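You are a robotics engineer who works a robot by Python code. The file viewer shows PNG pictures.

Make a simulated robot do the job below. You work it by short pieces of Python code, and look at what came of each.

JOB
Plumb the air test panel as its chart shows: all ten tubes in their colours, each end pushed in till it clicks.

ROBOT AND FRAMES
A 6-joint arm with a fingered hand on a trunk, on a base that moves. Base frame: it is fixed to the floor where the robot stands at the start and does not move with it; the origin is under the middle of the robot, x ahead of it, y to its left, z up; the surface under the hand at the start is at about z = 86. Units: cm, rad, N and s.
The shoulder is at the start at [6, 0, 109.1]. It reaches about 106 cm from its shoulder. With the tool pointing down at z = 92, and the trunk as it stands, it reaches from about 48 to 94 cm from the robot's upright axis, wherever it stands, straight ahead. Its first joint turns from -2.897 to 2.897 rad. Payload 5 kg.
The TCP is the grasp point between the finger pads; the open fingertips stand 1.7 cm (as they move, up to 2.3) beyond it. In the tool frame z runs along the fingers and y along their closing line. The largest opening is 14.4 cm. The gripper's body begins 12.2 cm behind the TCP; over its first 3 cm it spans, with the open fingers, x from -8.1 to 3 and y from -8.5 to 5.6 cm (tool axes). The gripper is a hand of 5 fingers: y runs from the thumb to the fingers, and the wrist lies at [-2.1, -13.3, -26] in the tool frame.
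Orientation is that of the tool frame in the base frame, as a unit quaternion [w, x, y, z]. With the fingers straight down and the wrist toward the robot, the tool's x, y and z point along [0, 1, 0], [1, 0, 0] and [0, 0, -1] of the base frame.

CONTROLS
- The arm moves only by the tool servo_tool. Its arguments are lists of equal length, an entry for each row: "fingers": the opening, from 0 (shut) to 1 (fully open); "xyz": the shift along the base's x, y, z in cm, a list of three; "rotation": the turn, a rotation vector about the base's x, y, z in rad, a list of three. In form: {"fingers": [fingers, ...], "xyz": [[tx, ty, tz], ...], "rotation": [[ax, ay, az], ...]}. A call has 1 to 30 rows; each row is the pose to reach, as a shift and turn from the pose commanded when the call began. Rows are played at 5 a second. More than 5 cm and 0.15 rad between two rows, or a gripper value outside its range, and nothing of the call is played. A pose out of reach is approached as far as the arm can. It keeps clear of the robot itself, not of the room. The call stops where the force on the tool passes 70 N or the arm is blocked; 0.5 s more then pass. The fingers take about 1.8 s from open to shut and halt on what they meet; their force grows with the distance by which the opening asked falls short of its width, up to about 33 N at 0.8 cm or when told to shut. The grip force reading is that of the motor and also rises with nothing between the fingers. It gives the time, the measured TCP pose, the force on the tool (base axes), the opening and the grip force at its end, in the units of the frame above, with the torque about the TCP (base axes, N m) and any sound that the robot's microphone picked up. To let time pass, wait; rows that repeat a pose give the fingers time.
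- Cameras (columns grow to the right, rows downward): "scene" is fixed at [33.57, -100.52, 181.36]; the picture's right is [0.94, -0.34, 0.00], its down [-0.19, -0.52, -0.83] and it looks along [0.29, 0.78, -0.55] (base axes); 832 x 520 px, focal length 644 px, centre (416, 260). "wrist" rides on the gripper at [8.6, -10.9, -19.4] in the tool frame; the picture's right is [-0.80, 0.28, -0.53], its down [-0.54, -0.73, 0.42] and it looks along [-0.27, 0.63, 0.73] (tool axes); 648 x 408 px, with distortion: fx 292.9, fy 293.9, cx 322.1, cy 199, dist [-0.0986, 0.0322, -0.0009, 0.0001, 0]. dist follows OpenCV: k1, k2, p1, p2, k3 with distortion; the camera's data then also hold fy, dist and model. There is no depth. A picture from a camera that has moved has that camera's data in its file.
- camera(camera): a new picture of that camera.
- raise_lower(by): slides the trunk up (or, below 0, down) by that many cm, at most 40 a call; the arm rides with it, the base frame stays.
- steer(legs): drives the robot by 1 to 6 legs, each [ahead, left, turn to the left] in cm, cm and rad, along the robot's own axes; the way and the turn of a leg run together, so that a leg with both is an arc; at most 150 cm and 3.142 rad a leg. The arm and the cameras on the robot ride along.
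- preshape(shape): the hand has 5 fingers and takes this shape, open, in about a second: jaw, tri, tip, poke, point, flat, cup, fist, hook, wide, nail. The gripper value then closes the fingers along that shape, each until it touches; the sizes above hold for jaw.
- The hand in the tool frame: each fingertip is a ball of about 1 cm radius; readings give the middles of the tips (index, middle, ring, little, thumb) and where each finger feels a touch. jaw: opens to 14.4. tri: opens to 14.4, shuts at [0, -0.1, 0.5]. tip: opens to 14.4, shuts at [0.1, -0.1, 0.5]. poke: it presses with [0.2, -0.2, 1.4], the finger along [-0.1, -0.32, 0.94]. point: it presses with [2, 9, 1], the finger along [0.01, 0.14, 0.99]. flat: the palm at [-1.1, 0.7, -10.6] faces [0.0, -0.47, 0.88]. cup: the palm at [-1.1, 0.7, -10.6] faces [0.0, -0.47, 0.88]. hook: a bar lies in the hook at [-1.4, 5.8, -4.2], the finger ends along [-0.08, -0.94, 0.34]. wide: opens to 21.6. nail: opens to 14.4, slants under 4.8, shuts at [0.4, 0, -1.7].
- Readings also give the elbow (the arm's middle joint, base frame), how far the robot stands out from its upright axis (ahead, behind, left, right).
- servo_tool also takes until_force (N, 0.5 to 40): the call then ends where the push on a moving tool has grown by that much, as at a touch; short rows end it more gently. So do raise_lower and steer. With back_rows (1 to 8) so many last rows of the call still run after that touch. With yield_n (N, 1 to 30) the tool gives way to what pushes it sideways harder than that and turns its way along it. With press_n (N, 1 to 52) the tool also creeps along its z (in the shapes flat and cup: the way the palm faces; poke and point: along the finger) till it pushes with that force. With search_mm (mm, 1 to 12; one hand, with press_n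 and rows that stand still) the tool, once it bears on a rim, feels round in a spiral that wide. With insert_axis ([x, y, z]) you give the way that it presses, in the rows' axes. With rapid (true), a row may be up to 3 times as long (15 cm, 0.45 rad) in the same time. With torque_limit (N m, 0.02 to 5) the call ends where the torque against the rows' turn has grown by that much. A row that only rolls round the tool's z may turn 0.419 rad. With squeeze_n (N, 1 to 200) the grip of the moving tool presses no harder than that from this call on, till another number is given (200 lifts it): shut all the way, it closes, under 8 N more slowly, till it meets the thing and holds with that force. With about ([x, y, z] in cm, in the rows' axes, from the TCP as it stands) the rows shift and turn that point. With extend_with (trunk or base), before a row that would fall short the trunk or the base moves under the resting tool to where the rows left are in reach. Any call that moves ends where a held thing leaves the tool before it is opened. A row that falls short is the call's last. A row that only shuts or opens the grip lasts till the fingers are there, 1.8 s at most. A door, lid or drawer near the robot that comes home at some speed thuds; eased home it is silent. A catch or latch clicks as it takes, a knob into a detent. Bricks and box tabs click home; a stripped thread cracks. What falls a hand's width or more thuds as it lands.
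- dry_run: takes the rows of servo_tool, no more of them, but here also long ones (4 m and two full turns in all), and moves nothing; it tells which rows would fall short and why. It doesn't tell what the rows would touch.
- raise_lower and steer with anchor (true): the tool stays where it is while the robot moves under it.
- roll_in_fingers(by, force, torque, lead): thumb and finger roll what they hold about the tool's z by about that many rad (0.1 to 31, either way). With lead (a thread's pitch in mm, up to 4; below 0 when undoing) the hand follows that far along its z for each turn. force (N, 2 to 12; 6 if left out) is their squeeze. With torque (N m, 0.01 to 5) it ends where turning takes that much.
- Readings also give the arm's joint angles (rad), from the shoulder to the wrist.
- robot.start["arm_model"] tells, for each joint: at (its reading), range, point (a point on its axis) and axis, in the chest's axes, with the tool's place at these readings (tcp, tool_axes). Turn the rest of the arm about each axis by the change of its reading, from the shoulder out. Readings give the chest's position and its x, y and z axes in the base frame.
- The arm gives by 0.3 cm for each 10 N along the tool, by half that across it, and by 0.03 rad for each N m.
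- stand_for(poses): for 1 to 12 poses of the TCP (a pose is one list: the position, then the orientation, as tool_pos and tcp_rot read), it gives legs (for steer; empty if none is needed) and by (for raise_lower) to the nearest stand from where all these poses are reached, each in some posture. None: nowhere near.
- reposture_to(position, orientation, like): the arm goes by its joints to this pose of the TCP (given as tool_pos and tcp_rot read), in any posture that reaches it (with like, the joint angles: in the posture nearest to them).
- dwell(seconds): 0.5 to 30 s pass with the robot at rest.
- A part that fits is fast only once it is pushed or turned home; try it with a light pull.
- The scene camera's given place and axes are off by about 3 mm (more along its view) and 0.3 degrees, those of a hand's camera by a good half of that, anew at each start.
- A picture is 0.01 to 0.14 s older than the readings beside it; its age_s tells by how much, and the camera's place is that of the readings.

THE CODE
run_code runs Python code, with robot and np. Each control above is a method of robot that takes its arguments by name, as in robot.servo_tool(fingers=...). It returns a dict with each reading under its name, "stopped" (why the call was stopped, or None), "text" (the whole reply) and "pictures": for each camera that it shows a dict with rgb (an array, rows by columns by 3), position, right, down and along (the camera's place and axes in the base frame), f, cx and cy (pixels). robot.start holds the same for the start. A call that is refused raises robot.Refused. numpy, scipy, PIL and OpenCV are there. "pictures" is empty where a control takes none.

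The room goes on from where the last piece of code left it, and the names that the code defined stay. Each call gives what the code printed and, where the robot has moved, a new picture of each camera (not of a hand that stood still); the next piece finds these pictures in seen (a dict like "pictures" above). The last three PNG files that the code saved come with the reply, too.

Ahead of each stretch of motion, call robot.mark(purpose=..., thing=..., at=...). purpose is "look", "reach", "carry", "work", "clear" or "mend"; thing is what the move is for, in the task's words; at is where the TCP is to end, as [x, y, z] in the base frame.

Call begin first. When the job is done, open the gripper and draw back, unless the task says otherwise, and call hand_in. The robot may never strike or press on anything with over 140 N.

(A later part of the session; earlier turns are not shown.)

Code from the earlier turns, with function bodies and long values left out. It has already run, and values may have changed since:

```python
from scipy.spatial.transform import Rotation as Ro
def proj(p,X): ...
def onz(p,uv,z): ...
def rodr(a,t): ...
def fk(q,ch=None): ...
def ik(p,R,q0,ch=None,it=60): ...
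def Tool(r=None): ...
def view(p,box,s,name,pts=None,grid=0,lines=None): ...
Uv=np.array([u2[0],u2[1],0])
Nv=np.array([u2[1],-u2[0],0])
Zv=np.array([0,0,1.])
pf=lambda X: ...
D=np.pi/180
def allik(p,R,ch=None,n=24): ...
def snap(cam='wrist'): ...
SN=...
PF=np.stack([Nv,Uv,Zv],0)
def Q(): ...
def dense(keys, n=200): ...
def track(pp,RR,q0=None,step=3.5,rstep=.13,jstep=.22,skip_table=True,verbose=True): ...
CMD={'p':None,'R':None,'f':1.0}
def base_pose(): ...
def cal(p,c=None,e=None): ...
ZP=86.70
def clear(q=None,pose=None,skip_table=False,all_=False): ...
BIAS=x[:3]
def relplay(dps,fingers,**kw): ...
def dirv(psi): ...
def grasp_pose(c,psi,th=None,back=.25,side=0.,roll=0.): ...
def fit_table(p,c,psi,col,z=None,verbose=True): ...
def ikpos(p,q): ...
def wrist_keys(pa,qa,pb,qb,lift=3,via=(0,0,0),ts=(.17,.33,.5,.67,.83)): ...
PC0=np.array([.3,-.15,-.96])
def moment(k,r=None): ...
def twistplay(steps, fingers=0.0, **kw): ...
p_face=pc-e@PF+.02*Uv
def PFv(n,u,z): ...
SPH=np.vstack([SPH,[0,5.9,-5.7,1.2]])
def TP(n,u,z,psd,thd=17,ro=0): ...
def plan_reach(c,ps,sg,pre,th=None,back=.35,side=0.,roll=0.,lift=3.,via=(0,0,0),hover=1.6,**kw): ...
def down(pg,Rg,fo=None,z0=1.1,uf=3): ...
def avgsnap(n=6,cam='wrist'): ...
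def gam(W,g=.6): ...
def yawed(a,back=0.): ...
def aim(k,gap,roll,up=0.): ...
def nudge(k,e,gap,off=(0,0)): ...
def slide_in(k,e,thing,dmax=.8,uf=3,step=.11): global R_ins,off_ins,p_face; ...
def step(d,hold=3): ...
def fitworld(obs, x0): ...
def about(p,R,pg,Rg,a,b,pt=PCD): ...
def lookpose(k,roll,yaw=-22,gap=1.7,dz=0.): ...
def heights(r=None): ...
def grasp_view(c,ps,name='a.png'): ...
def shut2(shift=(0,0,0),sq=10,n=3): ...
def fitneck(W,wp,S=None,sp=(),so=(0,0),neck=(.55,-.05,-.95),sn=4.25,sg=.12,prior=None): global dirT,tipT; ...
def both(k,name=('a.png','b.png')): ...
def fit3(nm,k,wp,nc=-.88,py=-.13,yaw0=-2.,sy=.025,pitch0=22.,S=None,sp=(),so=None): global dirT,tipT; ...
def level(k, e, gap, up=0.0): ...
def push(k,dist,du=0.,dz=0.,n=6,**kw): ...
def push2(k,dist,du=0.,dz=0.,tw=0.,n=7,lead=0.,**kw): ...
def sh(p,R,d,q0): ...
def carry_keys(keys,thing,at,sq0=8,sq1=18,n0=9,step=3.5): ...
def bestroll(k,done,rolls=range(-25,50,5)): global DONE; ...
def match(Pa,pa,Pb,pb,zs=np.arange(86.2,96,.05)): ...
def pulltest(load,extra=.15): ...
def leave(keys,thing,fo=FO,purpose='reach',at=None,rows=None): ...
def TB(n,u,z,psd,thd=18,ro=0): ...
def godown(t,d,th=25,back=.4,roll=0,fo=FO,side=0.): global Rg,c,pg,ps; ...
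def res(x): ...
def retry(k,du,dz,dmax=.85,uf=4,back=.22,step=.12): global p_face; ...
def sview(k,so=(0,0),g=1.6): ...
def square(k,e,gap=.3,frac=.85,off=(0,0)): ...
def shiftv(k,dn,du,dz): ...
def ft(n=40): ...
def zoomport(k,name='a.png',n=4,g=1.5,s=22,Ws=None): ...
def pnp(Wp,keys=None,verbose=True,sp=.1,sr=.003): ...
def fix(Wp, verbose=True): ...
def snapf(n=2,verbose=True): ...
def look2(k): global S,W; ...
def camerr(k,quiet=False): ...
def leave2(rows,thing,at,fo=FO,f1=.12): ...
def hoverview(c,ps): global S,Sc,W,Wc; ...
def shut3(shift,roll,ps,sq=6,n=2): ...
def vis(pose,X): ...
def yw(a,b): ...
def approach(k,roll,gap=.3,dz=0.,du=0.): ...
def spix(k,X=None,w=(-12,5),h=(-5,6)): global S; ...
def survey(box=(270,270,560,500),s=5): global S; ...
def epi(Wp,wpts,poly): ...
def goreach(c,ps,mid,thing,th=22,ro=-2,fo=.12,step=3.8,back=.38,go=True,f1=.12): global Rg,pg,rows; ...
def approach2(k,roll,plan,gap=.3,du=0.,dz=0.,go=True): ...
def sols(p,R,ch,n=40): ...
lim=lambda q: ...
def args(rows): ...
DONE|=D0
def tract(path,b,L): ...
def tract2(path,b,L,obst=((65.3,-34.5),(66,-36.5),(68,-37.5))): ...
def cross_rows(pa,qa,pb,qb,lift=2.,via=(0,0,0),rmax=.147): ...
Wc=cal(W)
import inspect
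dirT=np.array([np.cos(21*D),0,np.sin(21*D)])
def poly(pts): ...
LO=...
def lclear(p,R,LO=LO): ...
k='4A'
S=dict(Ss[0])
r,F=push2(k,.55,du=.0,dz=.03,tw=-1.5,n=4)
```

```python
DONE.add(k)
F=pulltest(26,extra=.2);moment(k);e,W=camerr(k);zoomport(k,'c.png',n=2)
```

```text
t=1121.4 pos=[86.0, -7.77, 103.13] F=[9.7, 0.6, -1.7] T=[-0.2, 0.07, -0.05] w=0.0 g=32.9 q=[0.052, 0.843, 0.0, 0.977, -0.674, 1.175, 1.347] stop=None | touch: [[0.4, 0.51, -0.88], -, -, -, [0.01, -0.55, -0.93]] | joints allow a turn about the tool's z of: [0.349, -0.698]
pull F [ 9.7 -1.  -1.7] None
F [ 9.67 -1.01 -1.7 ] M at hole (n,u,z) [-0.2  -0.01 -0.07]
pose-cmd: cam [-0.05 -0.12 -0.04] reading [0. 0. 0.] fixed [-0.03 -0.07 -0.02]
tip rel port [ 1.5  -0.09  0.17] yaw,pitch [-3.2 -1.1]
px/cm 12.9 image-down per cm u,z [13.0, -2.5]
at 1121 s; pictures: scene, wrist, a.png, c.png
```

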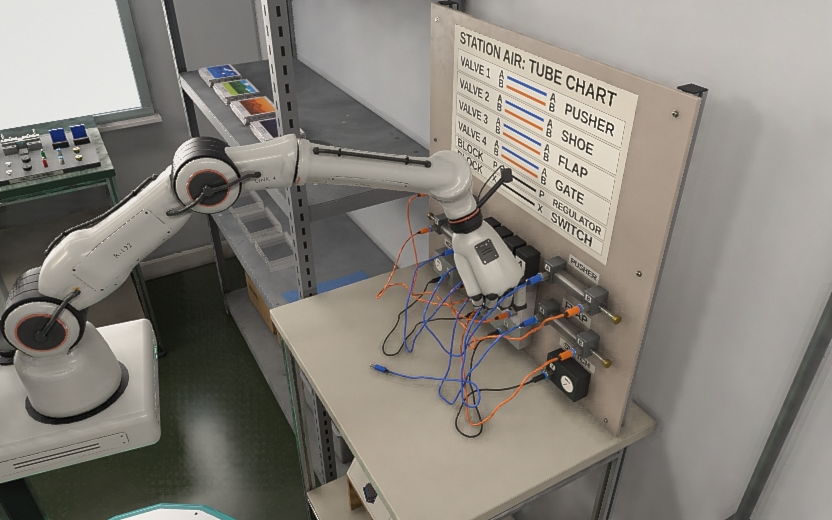

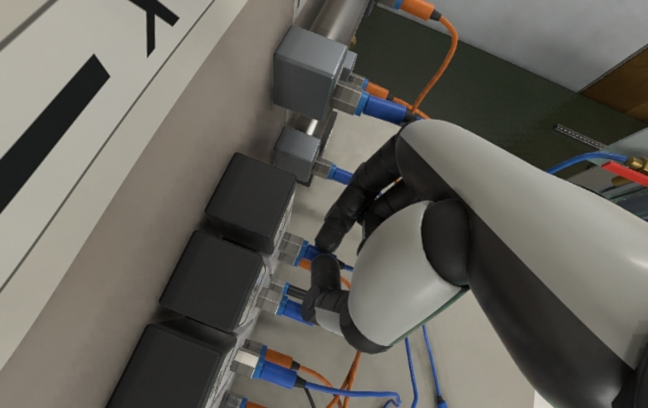

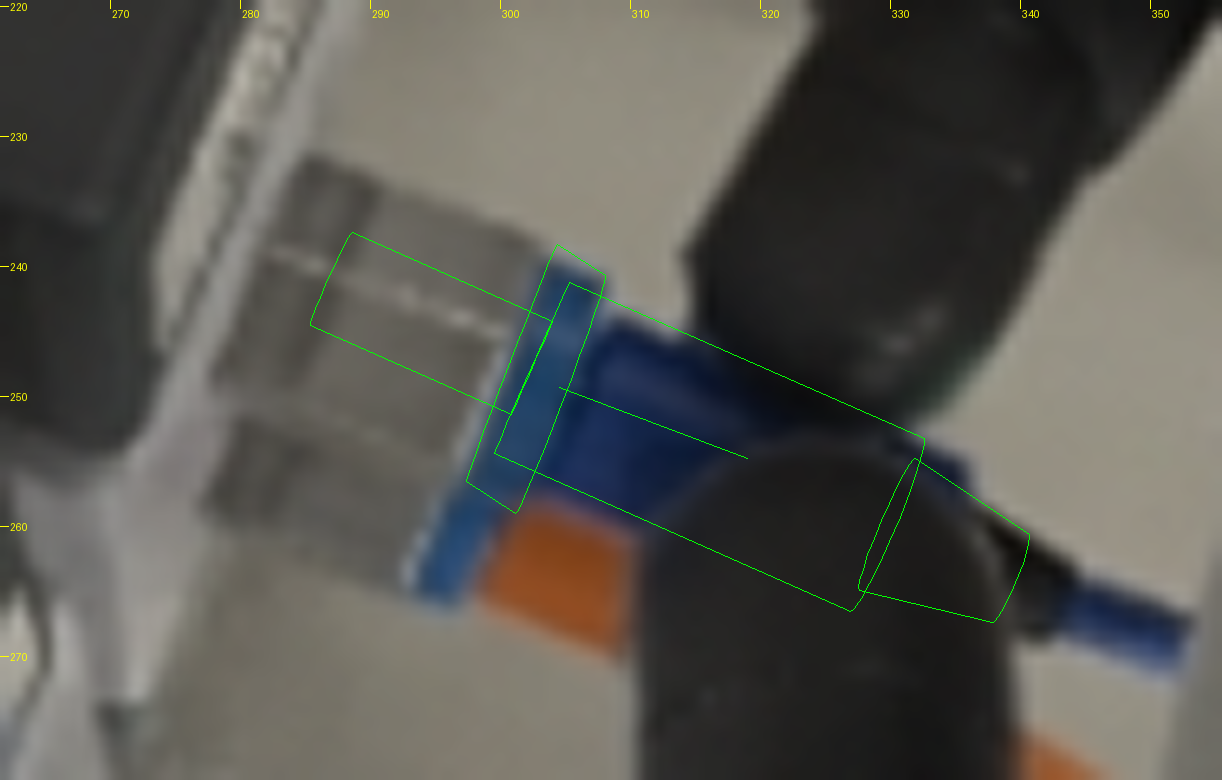

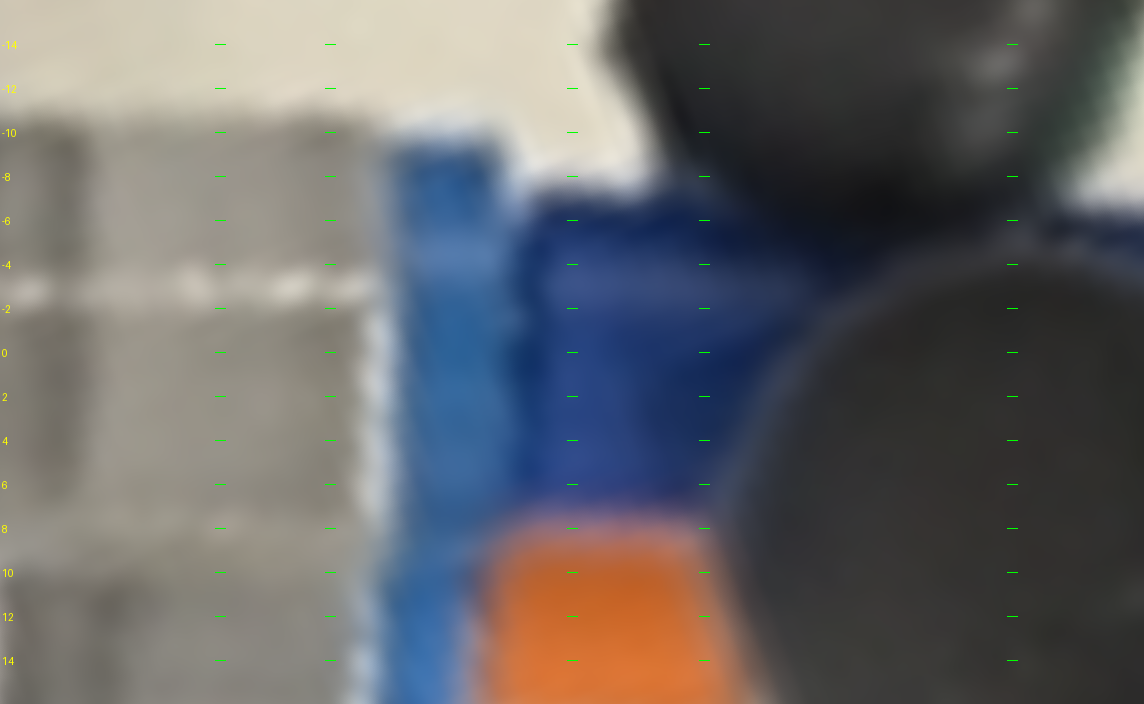

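```python
survey((340,290,520,450),8)
view(S,(364,356,400,382),34,'a.png',None,2)
```

```text
at 1121 s; pictures: b.png, c.png, a.png
```

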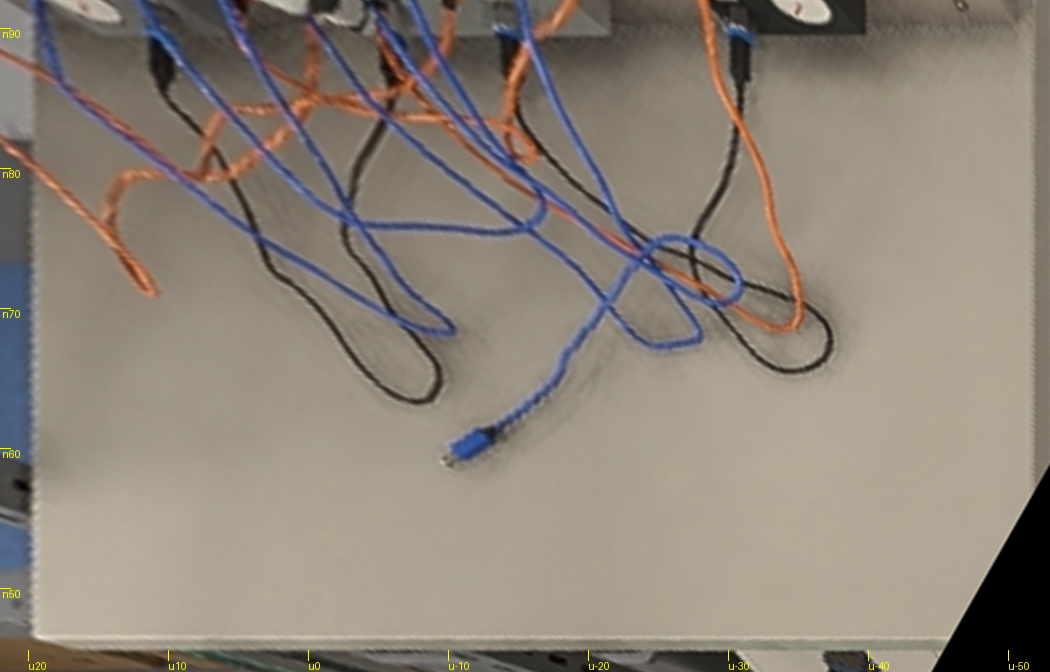

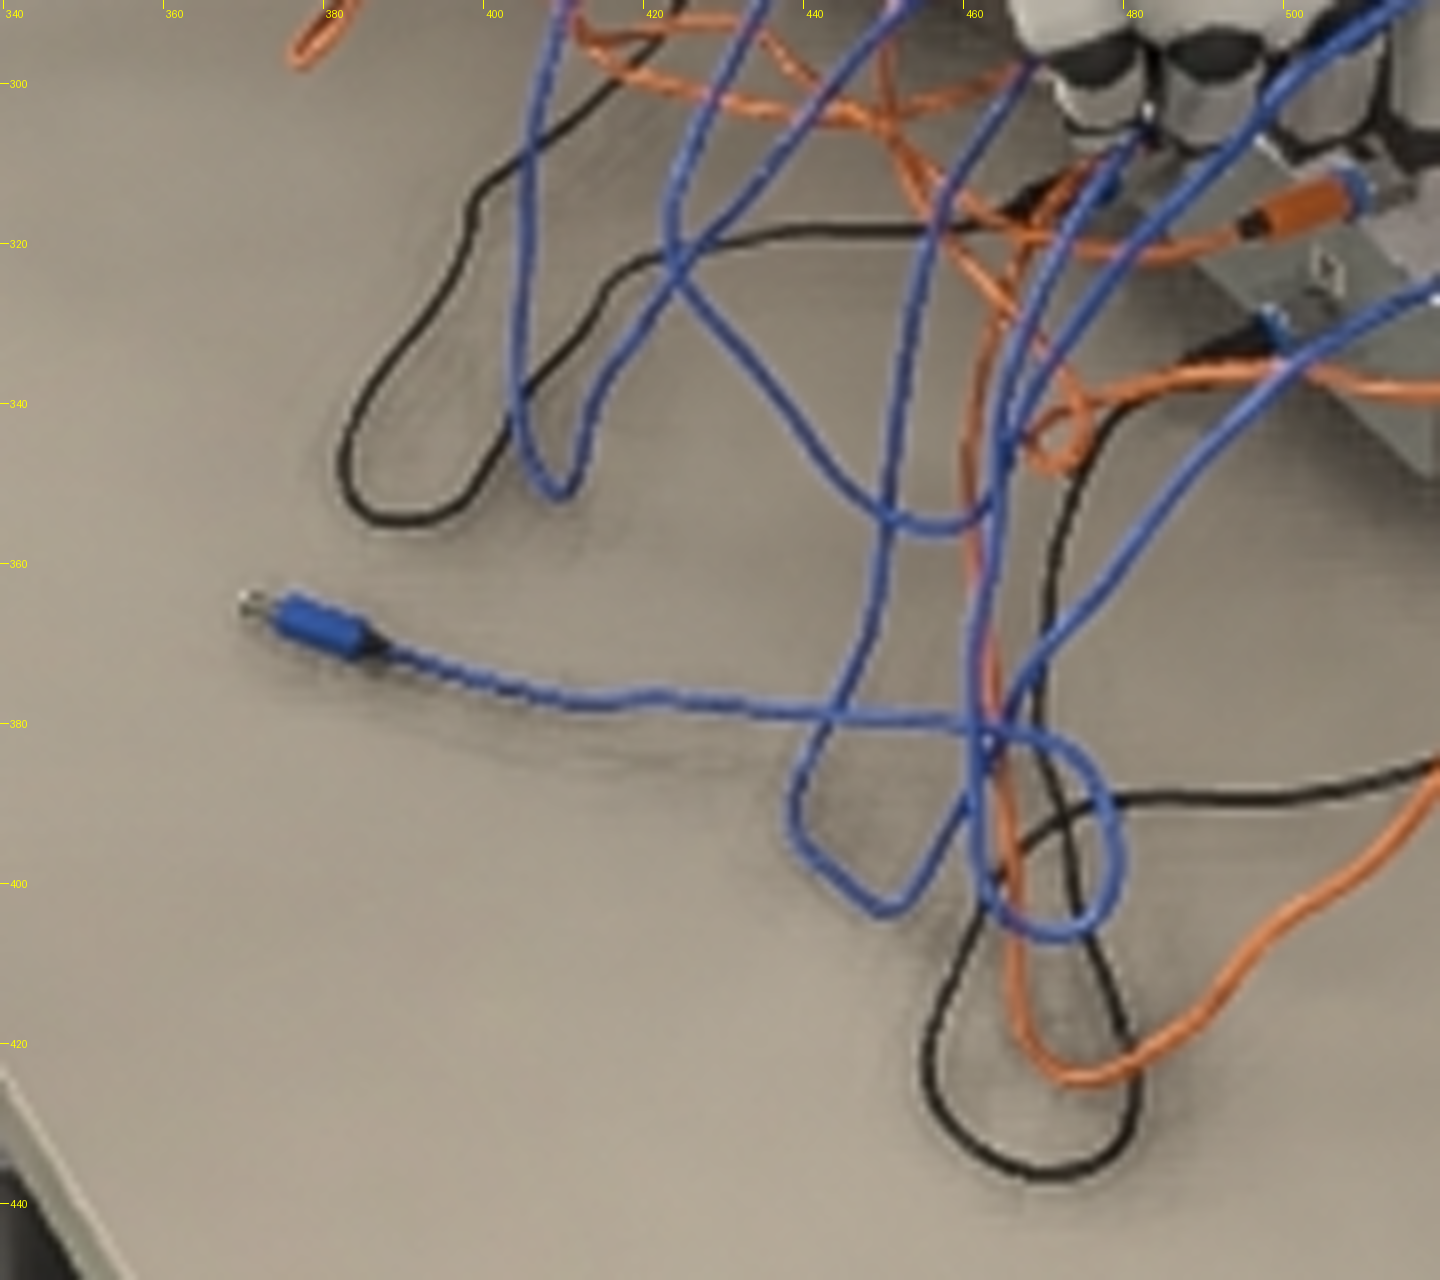

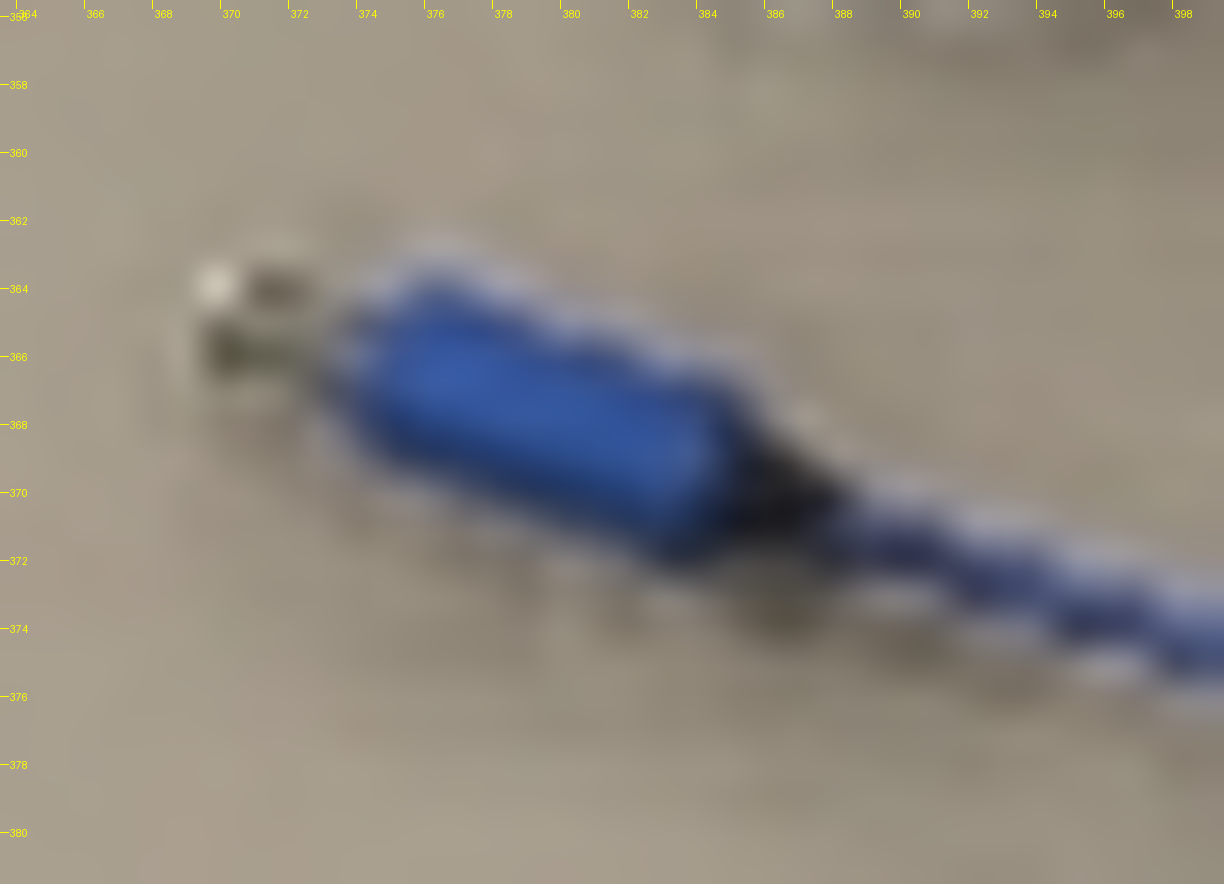

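```python
Sc=cal(S)
c0=onz(Sc,(379.8,367.9),ZP);c,ps=fit_table(S,c0,130*D,'blue')
def epi2(Wc,wpts,pl_):
    P=poly(pl_);o=[]
    for uv in wpts:
        X=np.array([onz(Wc,uv,z) for z in np.arange(86.3,106,.1)]);U=np.array([proj(Sc,x) for x in X]);dd=np.linalg.norm(U[:,None]-P[None],axis=2).min(1);i=dd.argmin();print(uv,pf(X[i]).round(1),round(dd[i],1));o.append(pf(X[i]))
    return o
a=epi2(Wc,[(190,2),(200,50),(218,97),(230,130),(258,147)],[(416,267),(409,290),(406,312),(404.5,335),(406,347),(409.5,351.5)])
b=epi2(Wc,[(278,135),(286,105),(305,58),(328,10)],[(409.5,351.5),(412.5,348),(415,337),(424,324),(438,308),(452,291)])
LO2={'shoeA':poly(a+b),'pushA':LO['pushA']}
for th in (22,):
    pg,Rg=grasp_pose(c,ps,th*D,back=.4,roll=-2*D,side=.05)
    print(lclear(pg,Rg,LO2),lclear(pg+[0,0,2.2],Rg,LO2),lclear(pg+[0,0,6],Rg,LO2))
    cc=(pg+BIAS+SPH[:,:3]@Rg.T)@PF.T
    for n_,c_,r_ in zip(SN,cc,SPH[:,3]): print(n_,c_.round(1),r_)
    for q in allik(pg,Rg): print(q.round(2),round(lim(q),2),clear(q,skip_table=True,all_=True)[:2])
```

```text
plug [61.27 -1.81 86.7 ] nuz [ 60.13 -11.88  86.7 ] psi 130.3 corr 0.959
(190, 2) [72.7 -2.5 96.9] 0.7
(200, 50) [71.7 -3.4 93.5] 0.9
(218, 97) [70.1 -5.3 90.1] 1.1
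(230, 130) [69.3 -6.6 87.2] 0.3
(258, 147) [68.4 -9.6 86.5] 0.1
(278, 135) [ 68.6 -11.4  88.3] 0.5
(286, 105) [ 69.  -11.7  91.5] 0.5
(305, 58) [ 71.  -12.6  95.1] 0.3
(328, 10) [ 72.9 -13.7  98.6] 0.6
[('shoeA', 'pip', 1.2), ('pushA', 'kn4', 0.3)] [('shoeA', 'pip', 1.8), ('pushA', 'kn4', -0.1)] [('shoeA', 'kn2', 3.4), ('pushA', 'lit', 1.4)]
idx [ 61.9 -11.6  87.3] 0.95
thb [ 59.3 -13.4  87.5] 1.0
idx2 [ 64.1 -11.   88.9] 1.1
kn1 [ 65.1 -11.7  93.6] 2.0
kn2 [ 66.6 -15.1  92.1] 2.2
kn4 [ 68.2 -18.8  92.7] 1.8
lit [ 67.1 -17.4  88.7] 1.1
mid [ 63.9 -13.3  89.2] 1.1
thb2 [ 56.8 -15.7  88. ] 1.25
thb3 [ 56.3 -17.4  94.2] 2.5
palm1 [ 60.8 -17.5  97.7] 3.4
palm2 [ 63.3 -21.5  95.8] 3.2
carp [ 58.3 -23.3 101.4] 4.5
wrist [ 54.3 -29.4 108.5] 5.8
cam [ 49.8 -17.6 106.9] 1.6
pip [ 66.4 -10.6  91.1] 1.3
[ 0.36  0.79  0.    1.67 -1.81 -1.11  1.75] 0.89 [(1.1, 'table:thb2'), (12.1, 'X:kn4')]
[ 0.36  0.79  0.    1.67  0.73  1.11 -1.99] 0.89 [(1.1, 'table:thb2'), (12.1, 'X:kn4')]
at 1121 s; pictures: none, as the robot has not moved
```

```python
p,R=Tool();p=p+.05*Nv;zt=R[:,2]
pa=p-4.0*zt-7*Nv+1.2*Uv+.5*Zv;Ra=rodr(Zv,4*D)@R
pre,info=track(*dense([(p,R),(p-1.3*zt-.4*Nv,R),(p-2.8*zt-2.6*Nv,R),(pa,Ra)]),step=2.2)
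pre=pre[:-2]+[pre[-1]]
qa=info['qend']
pg,Rg=grasp_pose(c,ps,22*D,back=.4,roll=-2*D,side=.05)
Rb=rodr(Zv,-8*D)@Rg;pb=pg+Rg@PC0+PFv(-1.2,0,7.5)-Rb@PC0
qb=ik(pb,Rb,[0.36,0.7,0.,1.67,-1.8,-1.1,1.75])[0];print(qb.round(2))
mid=cross_rows(pa,qa,pb,qb,lift=4,via=PFv(-4,-1,0))
post,info=track(*dense([(pb,Rb),(pg+PFv(-.5,0,4.2),rodr(Zv,-2*D)@Rg),(pg+[0,0,2.2],Rg)]),q0=qb,step=2.4)
rows=pre+mid+post+[post[-1]];print(len(pre),len(mid),len(post),len(rows))
LO3=dict(LO,shoeA=LO2['shoeA'])
for a,b in rows: print(pf(a+b@PC0+BIAS).round(1),round(np.degrees(np.arctan2((b@dirT)[1],(b@dirT)[0]))),round(np.degrees(np.arcsin((b@dirT)[2]))),min(lclear(a,b,LO3),key=lambda x:x[2]))
CMD['p']=None;CMD['R']=None
print(robot.dry_run(**args(rows[2:32]))['text'][:400])
```

```text
{'ok': True, 'n': 7, 'lim': 0.94, 'minj6': 1.03, 'clear': (-0.1, 'pushA:kn1'), 'qend': array([ 0.09,  0.54,  0.  ,  1.37, -0.61,  1.03,  1.31])}
[ 0.38  0.57  0.    1.82 -1.81 -1.06  1.86]
n 18 min|j6| 0.054 lim 0.36 clear (7.6, 'pushA:kn1') path [[73.0, -21.0, 108.0], [70.0, -21.0, 108.0], [67.0, -20.0, 107.0], [65.0, -19.0, 106.0], [63.0, -18.0, 105.0], [61.0, -16.0, 103.0], [60.0, -15.0, 101.0], [59.0, -14.0, 98.0], [59.0, -13.0, 96.0]]
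{'ok': True, 'n': 5, 'lim': 0.74, 'minj6': 1.06, 'clear': (3.3, 'table:thb2'), 'qend': array([ 0.36,  0.75,  0.  ,  1.68, -1.83, -1.13,  1.8 ])}
6 18 5 30
[ 83.3 -22.1 104.9] 6 -1 ('pushA', 'kn2', -1.6)
[ 82.  -22.5 105.9] 6 -1 ('pushA', 'kn1', -1.6)
[ 80.4 -22.7 106.6] 6 -1 ('pushA', 'kn1', -1.3)
[ 78.8 -22.4 107.3] 7 -1 ('pushA', 'pip', -0.1)
[ 77.2 -22.1 107.8] 8 -1 ('pushA', 'idx2', -0.0)
[ 75.4 -21.8 108.3] 10 -1 ('pushA', 'idx2', 0.8)
[ 73.6 -21.4 108.3] 16 -1 ('pushA', 'idx2', 2.2)
[ 71.8 -20.9 108.3] 22 0 ('pushA', 'idx2', 3.6)
[ 70.2 -20.4 108.1] 28 -1 ('pushA', 'idx2', 4.8)
[ 68.6 -20.  107.8] 34 -1 ('pushA', 'pip', 5.9)
[ 67.2 -19.5 107.4] 40 -1 ('pushA', 'pip', 6.7)
[ 65.9 -19.  107. ] 45 -2 ('pushA', 'pip', 7.5)
[ 64.7 -18.5 106.4] 51 -2 ('pushA', 'pip', 8.1)
[ 63.7 -18.  105.7] 57 -2 ('pushA', 'pip', 8.6)
[ 62.7 -17.5 104.9] 62 -3 ('pushA', 'pip', 9.0)
[ 61.9 -16.9 104. ] 68 -3 ('pushA', 'pip', 9.3)
[ 61.2 -16.4 103.1] 74 -3 ('pushA', 'pip', 9.6)
[ 60.6 -15.9 102. ] 79 -2 ('pushA', 'idx', 9.4)
[ 60.1 -15.3 100.9] 85 -2 ('pushA', 'idx2', 8.8)
[ 59.7 -14.7  99.7] 91 -1 ('pushA', 'idx2', 7.8)
[ 59.4 -14.1  98.5] 98 0 ('pushA', 'idx2', 6.9)
[ 59.2 -13.5  97.1] 105 1 ('pushA', 'pip', 5.5)
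[ 59.1 -12.9  95.7] 112 2 ('pushA', 'pip', 4.2)
[ 59.1 -12.2  94.2] 120 3 ('pushA', 'pip', 3.5)
[ 59.2 -12.2  93.4] 122 3 ('pushA', 'pip', 3.2)
[ 59.6 -12.2  91.9] 125 3 ('pushA', 'kn2', 2.0)
[ 59.9 -12.2  90.5] 127 3 ('pushA', 'kn4', 1.2)
[ 60.2 -12.2  89.4] 128 3 ('pushA', 'kn4', 0.3)
[ 60.3 -12.2  88.9] 128 3 ('pushA', 'kn4', -0.1)
[ 60.3 -12.2  88.9] 128 3 ('pushA', 'kn4', -0.1)
would fall short: row 13 (row 13: the arm can't take that pose from this posture; short by 0.9 cm and 0.07 rad; another posture of the arm reaches the last pose; with extend_with the robot looks for a place from which the rows are in reach)
fingertips at the last pose, as now bent (base frame): [[61.9, -1.7, 89.5], [63.4, -5.9, 95.2], [64.9, -8.1, 95.2], [66.0, -9.6, 95.2], [60.5, -3.5, 89.4]]
at 1121 s; pictures: scene, wrist
```

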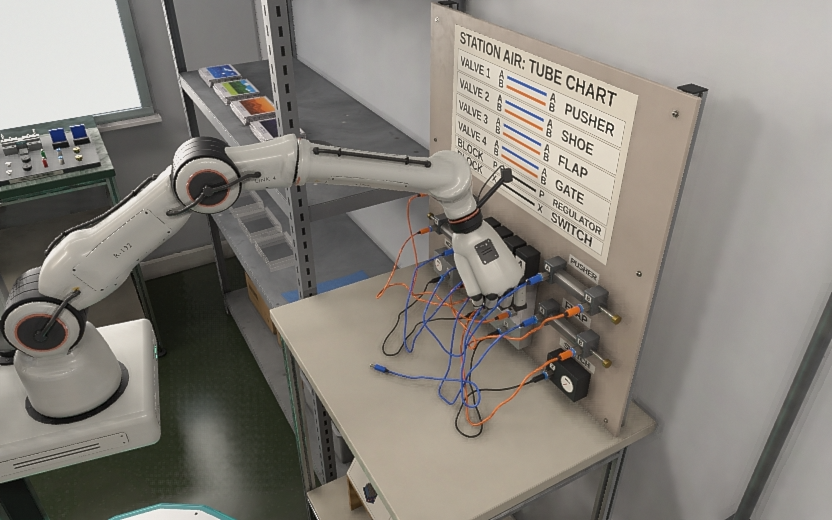

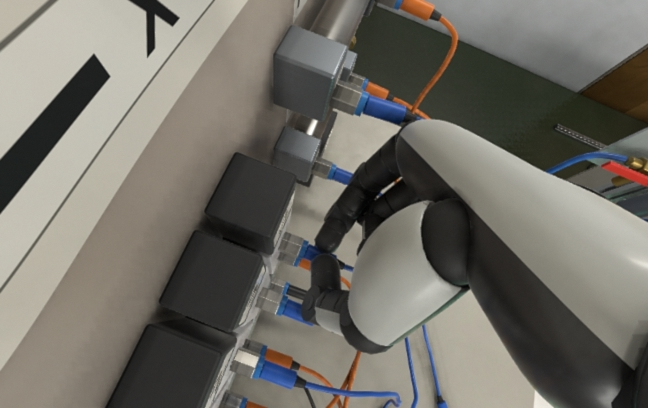

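```python
def cross_opts(pa,qa,pb,qb,lift=2.,via=(0,0,0),rmax=.148,extra=2):
    out=[];n0=None
    for n in range(3,30):
        for sh in np.linspace(-.6,.6,13):
            ts=[(i+sh*np.sin(np.pi*i/n))/n for i in range(1,n)]
            mk=wrist_keys(pa,qa,pb,qb,lift=lift,via=np.array(via,float),ts=ts)
            seq=[(pa,fk(qa)[1])]+[(a,b) for a,b,c_ in mk]+[(pb,fk(qb)[1])]
            rs=max(Ro.from_matrix(b[1]@a[1].T).magnitude() for a,b in zip(seq,seq[1:]));ds=max(np.linalg.norm(b[0]-a[0]) for a,b in zip(seq,seq[1:]))
            if rs>rmax or ds>4: 
                if rs>rmax*1.25: break
                continue
            out.append((min(abs(c_[5]) for a,b,c_ in mk),seq[1:],[c_ for a,b,c_ in mk]+[qb]))
        if out:
            n0=n0 or n
            if n>=n0+extra: break
    return sorted(out,key=lambda x:-x[0])
p,R=Tool();p=p+.05*Nv;zt=R[:,2]
pa=p-3.0*zt-7*Nv+1.8*Uv+1.0*Zv;Ra=rodr(Zv,5*D)@R
pre,info=track(*dense([(p,R),(p-.6*zt-.9*Nv+.15*Uv,R),(p-1.7*zt-3*Nv+.8*Uv,R),(pa,Ra)]),step=2.2)
pre=pre[:-2]+[pre[-1]];qa=info['qend']
print([clear(pose=(a,b),skip_table=True) for a,b in [(p,R)]+pre])
ops=cross_opts(pa,qa,pb,qb,lift=4,via=PFv(-4,-1,0))
for m,mid,qs in ops[:6]:
    rows=pre+mid+post+[post[-1]]
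    t=robot.dry_run(**args(rows[2:32]))['text'];print(round(m,3),len(rows),[round(q[5],2) for q in qs if abs(q[5])<.2],t[:90])
    if t.startswith('every'): break
```

```text
{'ok': True, 'n': 7, 'lim': 0.94, 'minj6': 1.02, 'clear': (0.4, '4A:idx'), 'qend': array([ 0.08,  0.54,  0.  ,  1.38, -0.61,  1.02,  1.31])}
[(1.0, 'pushA:kn1'), (0.7, 'pushA:kn1'), (0.7, '4A:idx'), (1.9, '4A:idx'), (3.4, '4A:idx'), (4.6, 'pushA:kn1'), (5.7, 'pushA:kn1')]
0.057 30 [np.float64(0.18), np.float64(0.06), np.float64(-0.06), np.float64(-0.17)] would fall short: row 13 (row 13: the arm can't take that pose from this posture; short by
0.055 31 [np.float64(0.16), np.float64(0.05), np.float64(-0.05), np.float64(-0.16)] every row is in reach
fingertips at the last pose, as now bent (base frame): [[61.9, -1.7,
at 1121 s; pictures: scene, wrist
```

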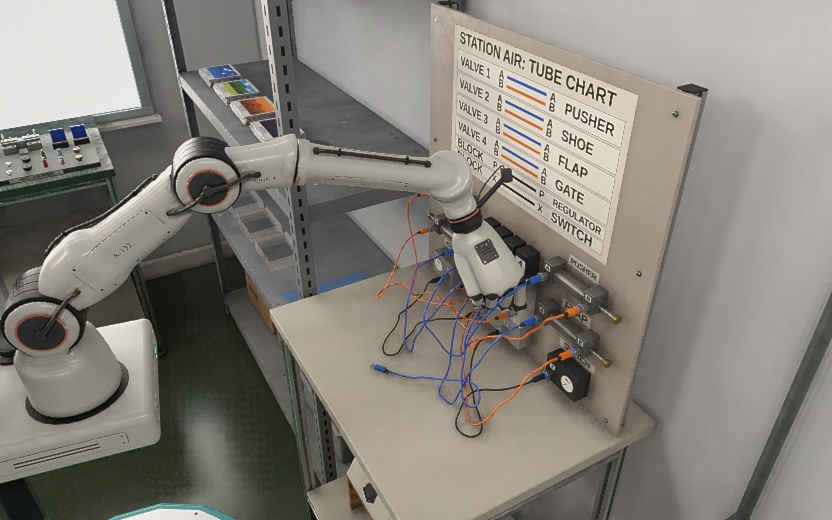

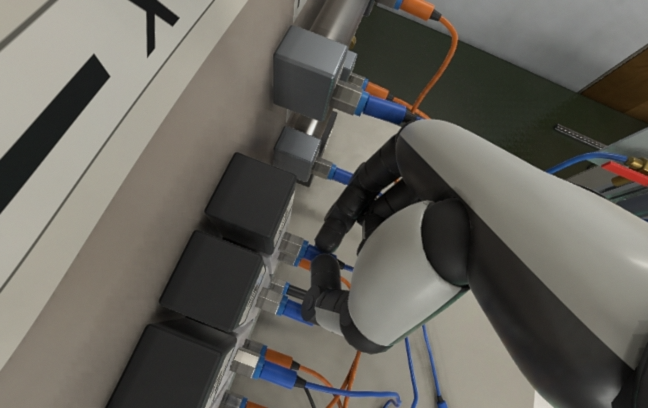

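```python
def cross2(pa,qa,pb,qb,lift=2.,via=(0,0,0),rmax=.145,dl=.07):
    via=np.array(via,float);sg=np.sign(qa[5]);tc=qa[5]/(qa[5]-qb[5]);dt=.5*.11/abs(qa[5]-qb[5])
    pos=lambda t:pa+(pb-pa)*t+4*t*(1-t)*(np.array([0,0,lift])+via)
    wc=qa[4:]+(qb[4:]-qa[4:])*tc;w1=wc.copy();w1[1]=sg*dl;w2=wc.copy();w2[1]=-sg*dl
    def seg(t0,t1,wa,wb,q):
        for n in range(1,25):
            o=[];qq=q.copy();Rp=fk(q)[1];pp_=pos(t0);ok=True
            for i in range(1,n+1):
                a=i/n;qq=qq.copy();qq[4:]=wa+(wb-wa)*a;P=pos(t0+(t1-t0)*a);qq=ikpos(P,qq);Ri=fk(qq)[1]
                if Ro.from_matrix(Ri@Rp.T).magnitude()>(rmax if t1-t0>3*dt else .1495) or np.linalg.norm(P-pp_)>4: ok=False;break
                o.append((P,Ri,qq));Rp=Ri;pp_=P
            if ok: return o
    s1=seg(0,tc-dt,qa[4:],w1,qa);s2=seg(tc-dt,tc+dt,w1,w2,s1[-1][2]);s3=seg(tc+dt,1,w2,qb[4:],s2[-1][2])
    al=s1+s2+s3;print('rows',len(s1),len(s2),len(s3),'lim %.2f'%min(lim(x[2]) for x in al),min(clear(x[2],skip_table=True) for x in al))
    return [(a,b) for a,b,c_ in al],len(s2)
best=None
for dl in (.074,.07,.066,.062):
    mid,n2=cross2(pa,qa,pb,qb,lift=4,via=PFv(-4,-1,0),dl=dl)
    if n2>1: continue
    rr=pre+mid+post+[post[-1]]
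    t=robot.dry_run(**args(rr[2:32]))['text'];print(dl,len(rr),t[:90])
    if t.startswith('every'): best=rr;break
```

```text
rows 8 1 10 lim 0.36 (7.3, 'pushA:kn1')
0.074 31 every row is in reach
fingertips at the last pose, as now bent (base frame): [[61.9, -1.7,
at 1121 s; pictures: scene, wrist
```

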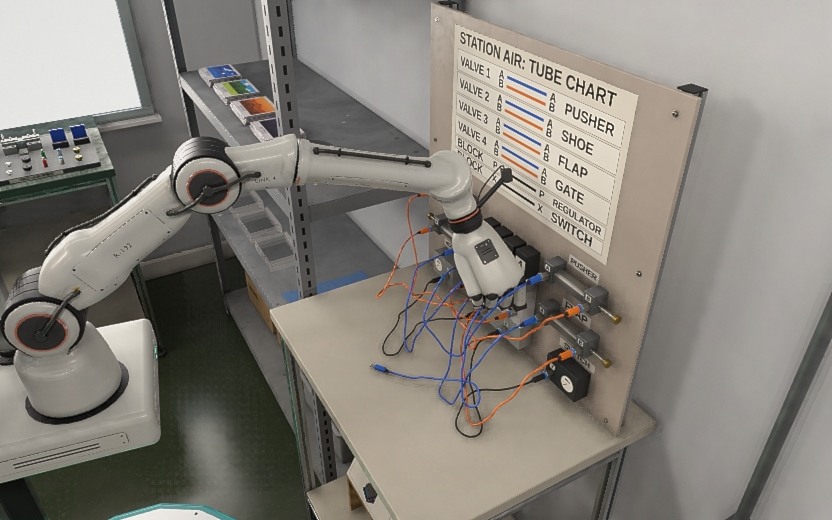

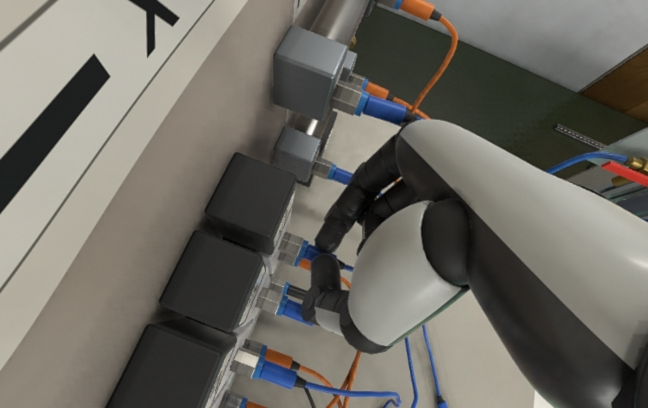

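```python
r=leave2(best,'free end of the last blue tube',pg,fo=.12)
print(Q())
if not r['stopped']: hoverview(c,ps)
```

```text
t=1130.6 pos=[61.1, -2.29, 87.72] F=[0.3, -0.2, -0.6] T=[-0.02, 0.02, 0.02] w=1.93 g=0.0 q=[0.363, 0.747, 0.0, 1.681, -1.829, -1.129, 1.803] stop=None | joints allow a turn about the tool's z of: [0.873, -1.745]
[ 0.36  0.75  0.    1.68 -1.83 -1.13  1.8 ]
at 1131 s; pictures: scene, wrist, a.png, b.png
```

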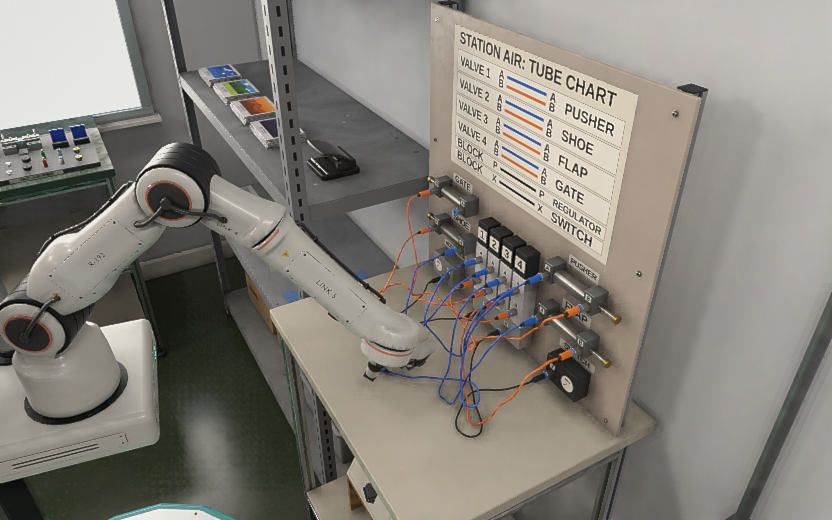

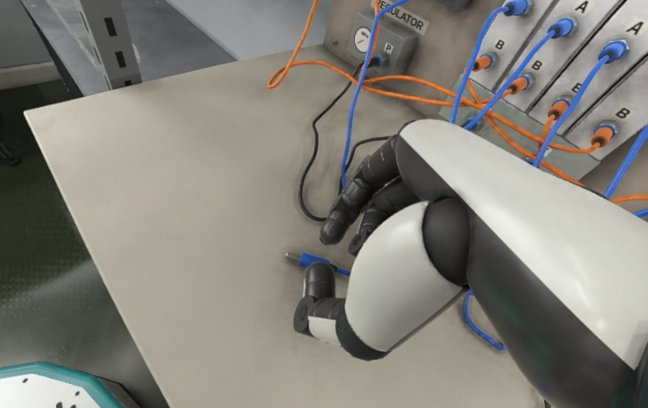

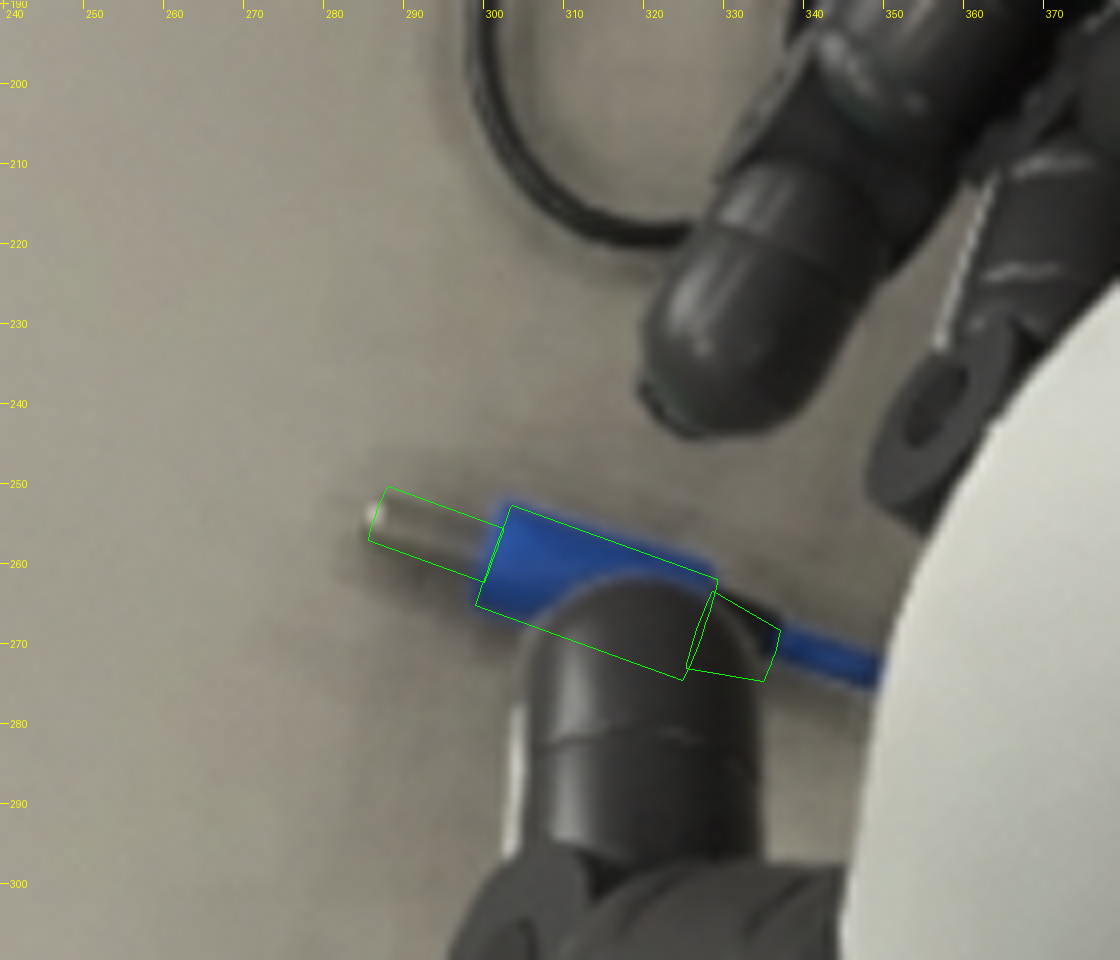

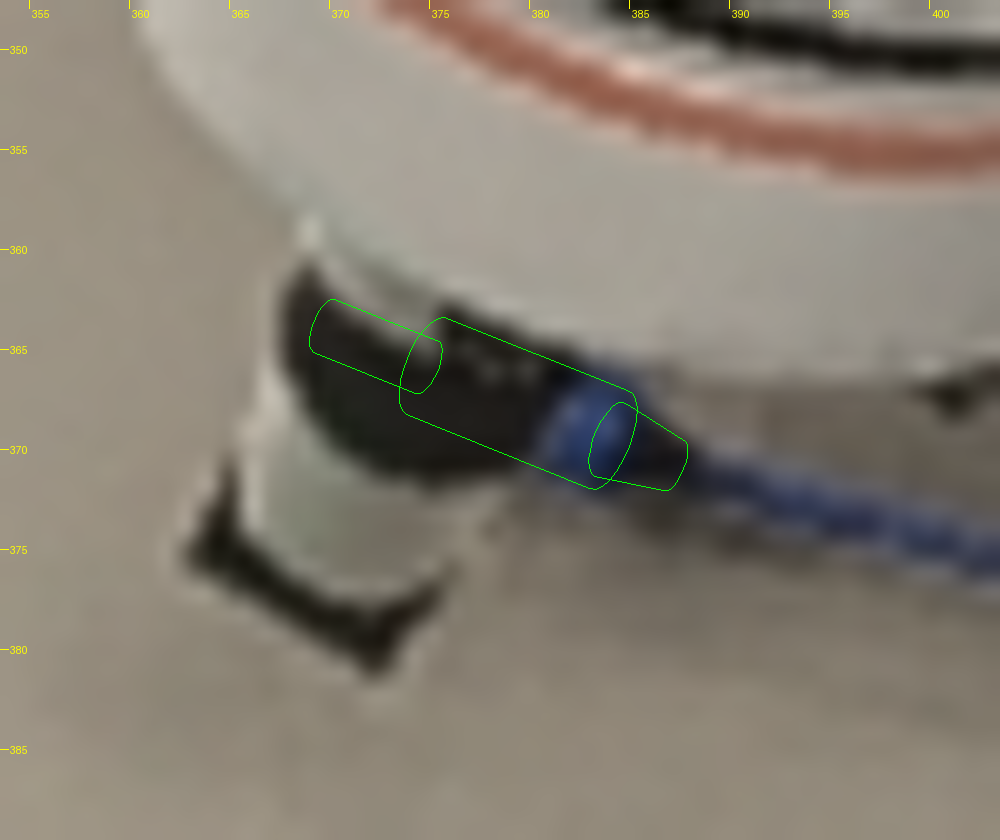

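```python
t,d=fitworld([(Wc,0,(286.3,253.8),.5),(Wc,1.3,(300.7,258.7),.4),(Wc,4.4,(336.2,269.3),.6),(Sc,0,(369.9,364.5),.4),(Sc,4.4,(387.6,370.8),.4),(Sc,2.45,proj(Sc,c),.2)],[*(c+2.45*dirv(ps)),ps,0])
robot.mark(purpose='reach',thing='free end of the last blue tube',at=pg.tolist())
W=godown(t,d,th=22,back=.4,fo=.12,roll=-2,side=.05)
```

```text
tip [58.91 -9.69 86.47] centre [ 60.23 -11.75  86.55] psi,pitch down [132.1   1.8] res [-0.1  0.4  0.3 -0.1 -0.9  0.5 -0.3 -0.4 -0.2 -0.9  0.8  0.1]
cmd-cam [ 0.41  0.19 -0.04]
t=1133.2 pos=[61.28, -2.12, 85.42] F=[0.1, 0.2, 1.5] T=[-0.03, 0.05, 0.02] w=1.84 g=0.0 q=[0.356, 0.808, 0.0, 1.641, -1.833, -1.131, 1.775] stop=stopped in row 9: the force on the tool changed by as much as was asked; the commanded pose now lies on the row's line, as far along as the tool got | touch: [-, -, -, -, [-0.41, -2.34, -0.68]] | joints allow a turn about the tool's z of: [0.873, -1.571] | stopped in row 9: the force on the tool changed by as much as was asked; the commanded pose now lies on the row's line, as far along as the tool got
ball heights [1.07, 1.16]
centre in tool [ 0.61  0.19 -0.75] dir [ 0.91 -0.01  0.41] back 0.37 [[0.44, 2.02, -1.64], [-1.23, -0.47, -6.68], [-3.5, -1.0, -7.83], [-5.29, -1.23, -8.8], [0.33, -1.91, -1.91]]
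at 1133 s; pictures: scene, wrist, a.png
```

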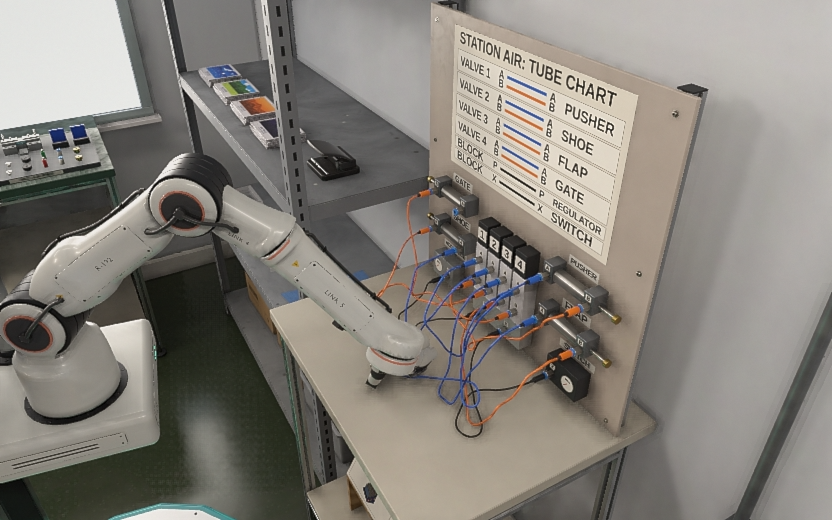

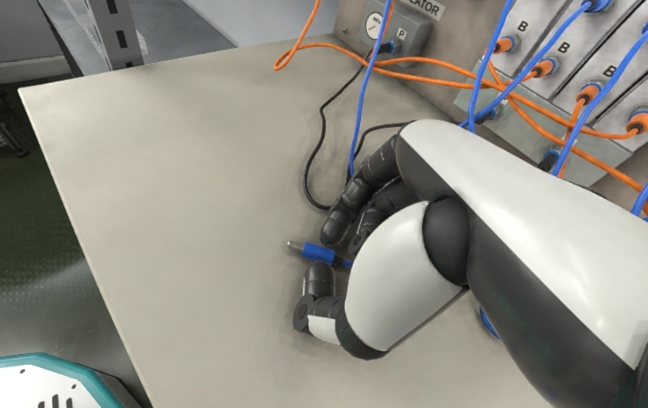

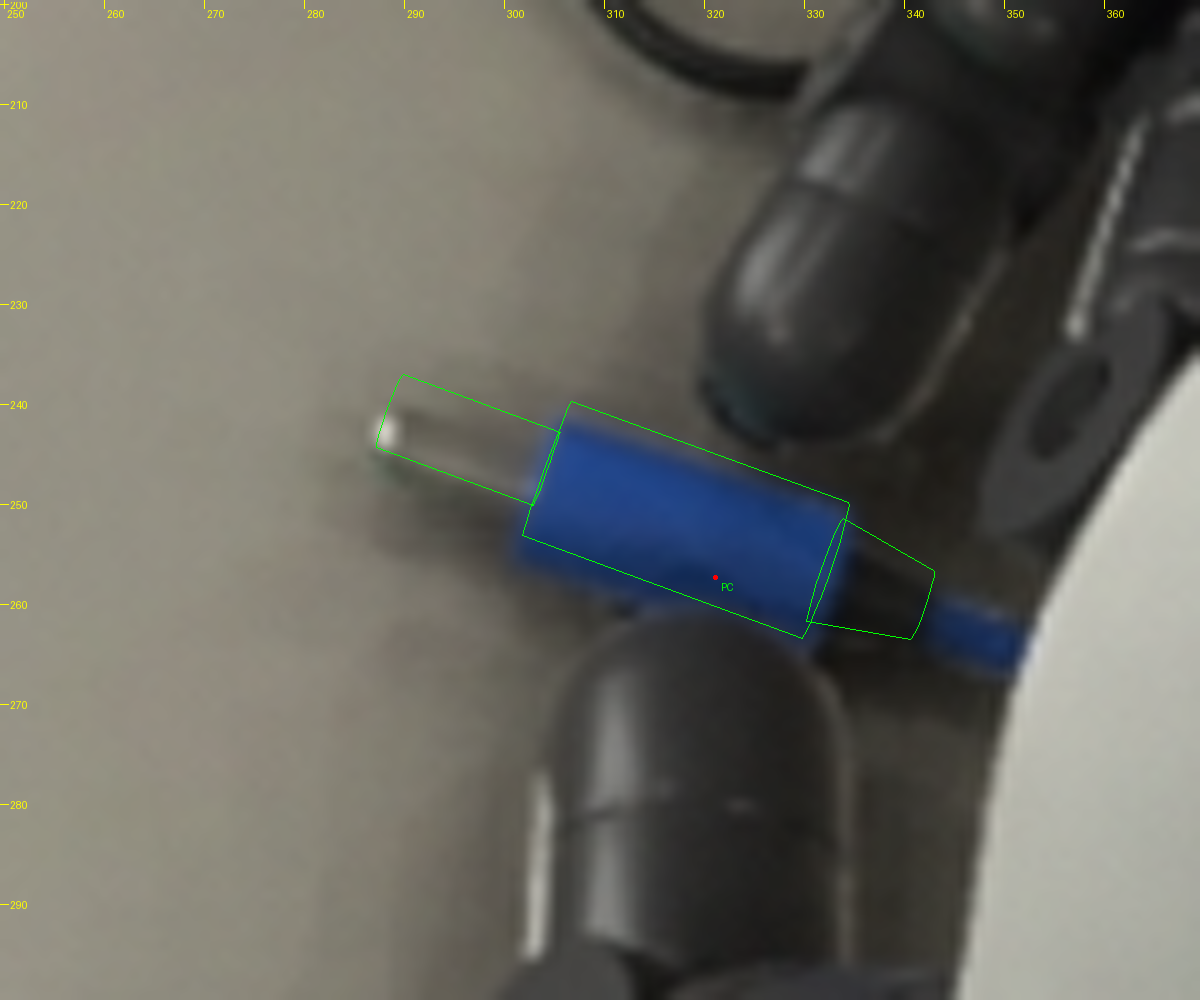

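```python
r=shut3(-.09*dirv(ps),0,ps)
W=snap();view(W,(255,215,360,290),11,'a.png',None,10)
```

```text
t=1135.0 pos=[61.31, -2.19, 85.53] F=[-0.2, 0.0, 3.9] T=[-0.05, -0.02, 0.01] w=0.58 g=5.2 q=[0.358, 0.81, 0.0, 1.639, -1.831, -1.131, 1.773] stop=None | touch: [[0.33, 0.62, -1.42], -, -, -, [0.1, -0.87, -1.31]] | joints allow a turn about the tool's z of: [0.873, -1.571]
[[0.45, 1.2, -1.57], [-1.23, -0.44, -7.9], [-3.52, -0.9, -8.89], [-5.23, -0.88, -9.7], [0.39, -1.49, -1.82]] [1.09, 1.22]
at 1135 s; pictures: scene, wrist, a.png
```

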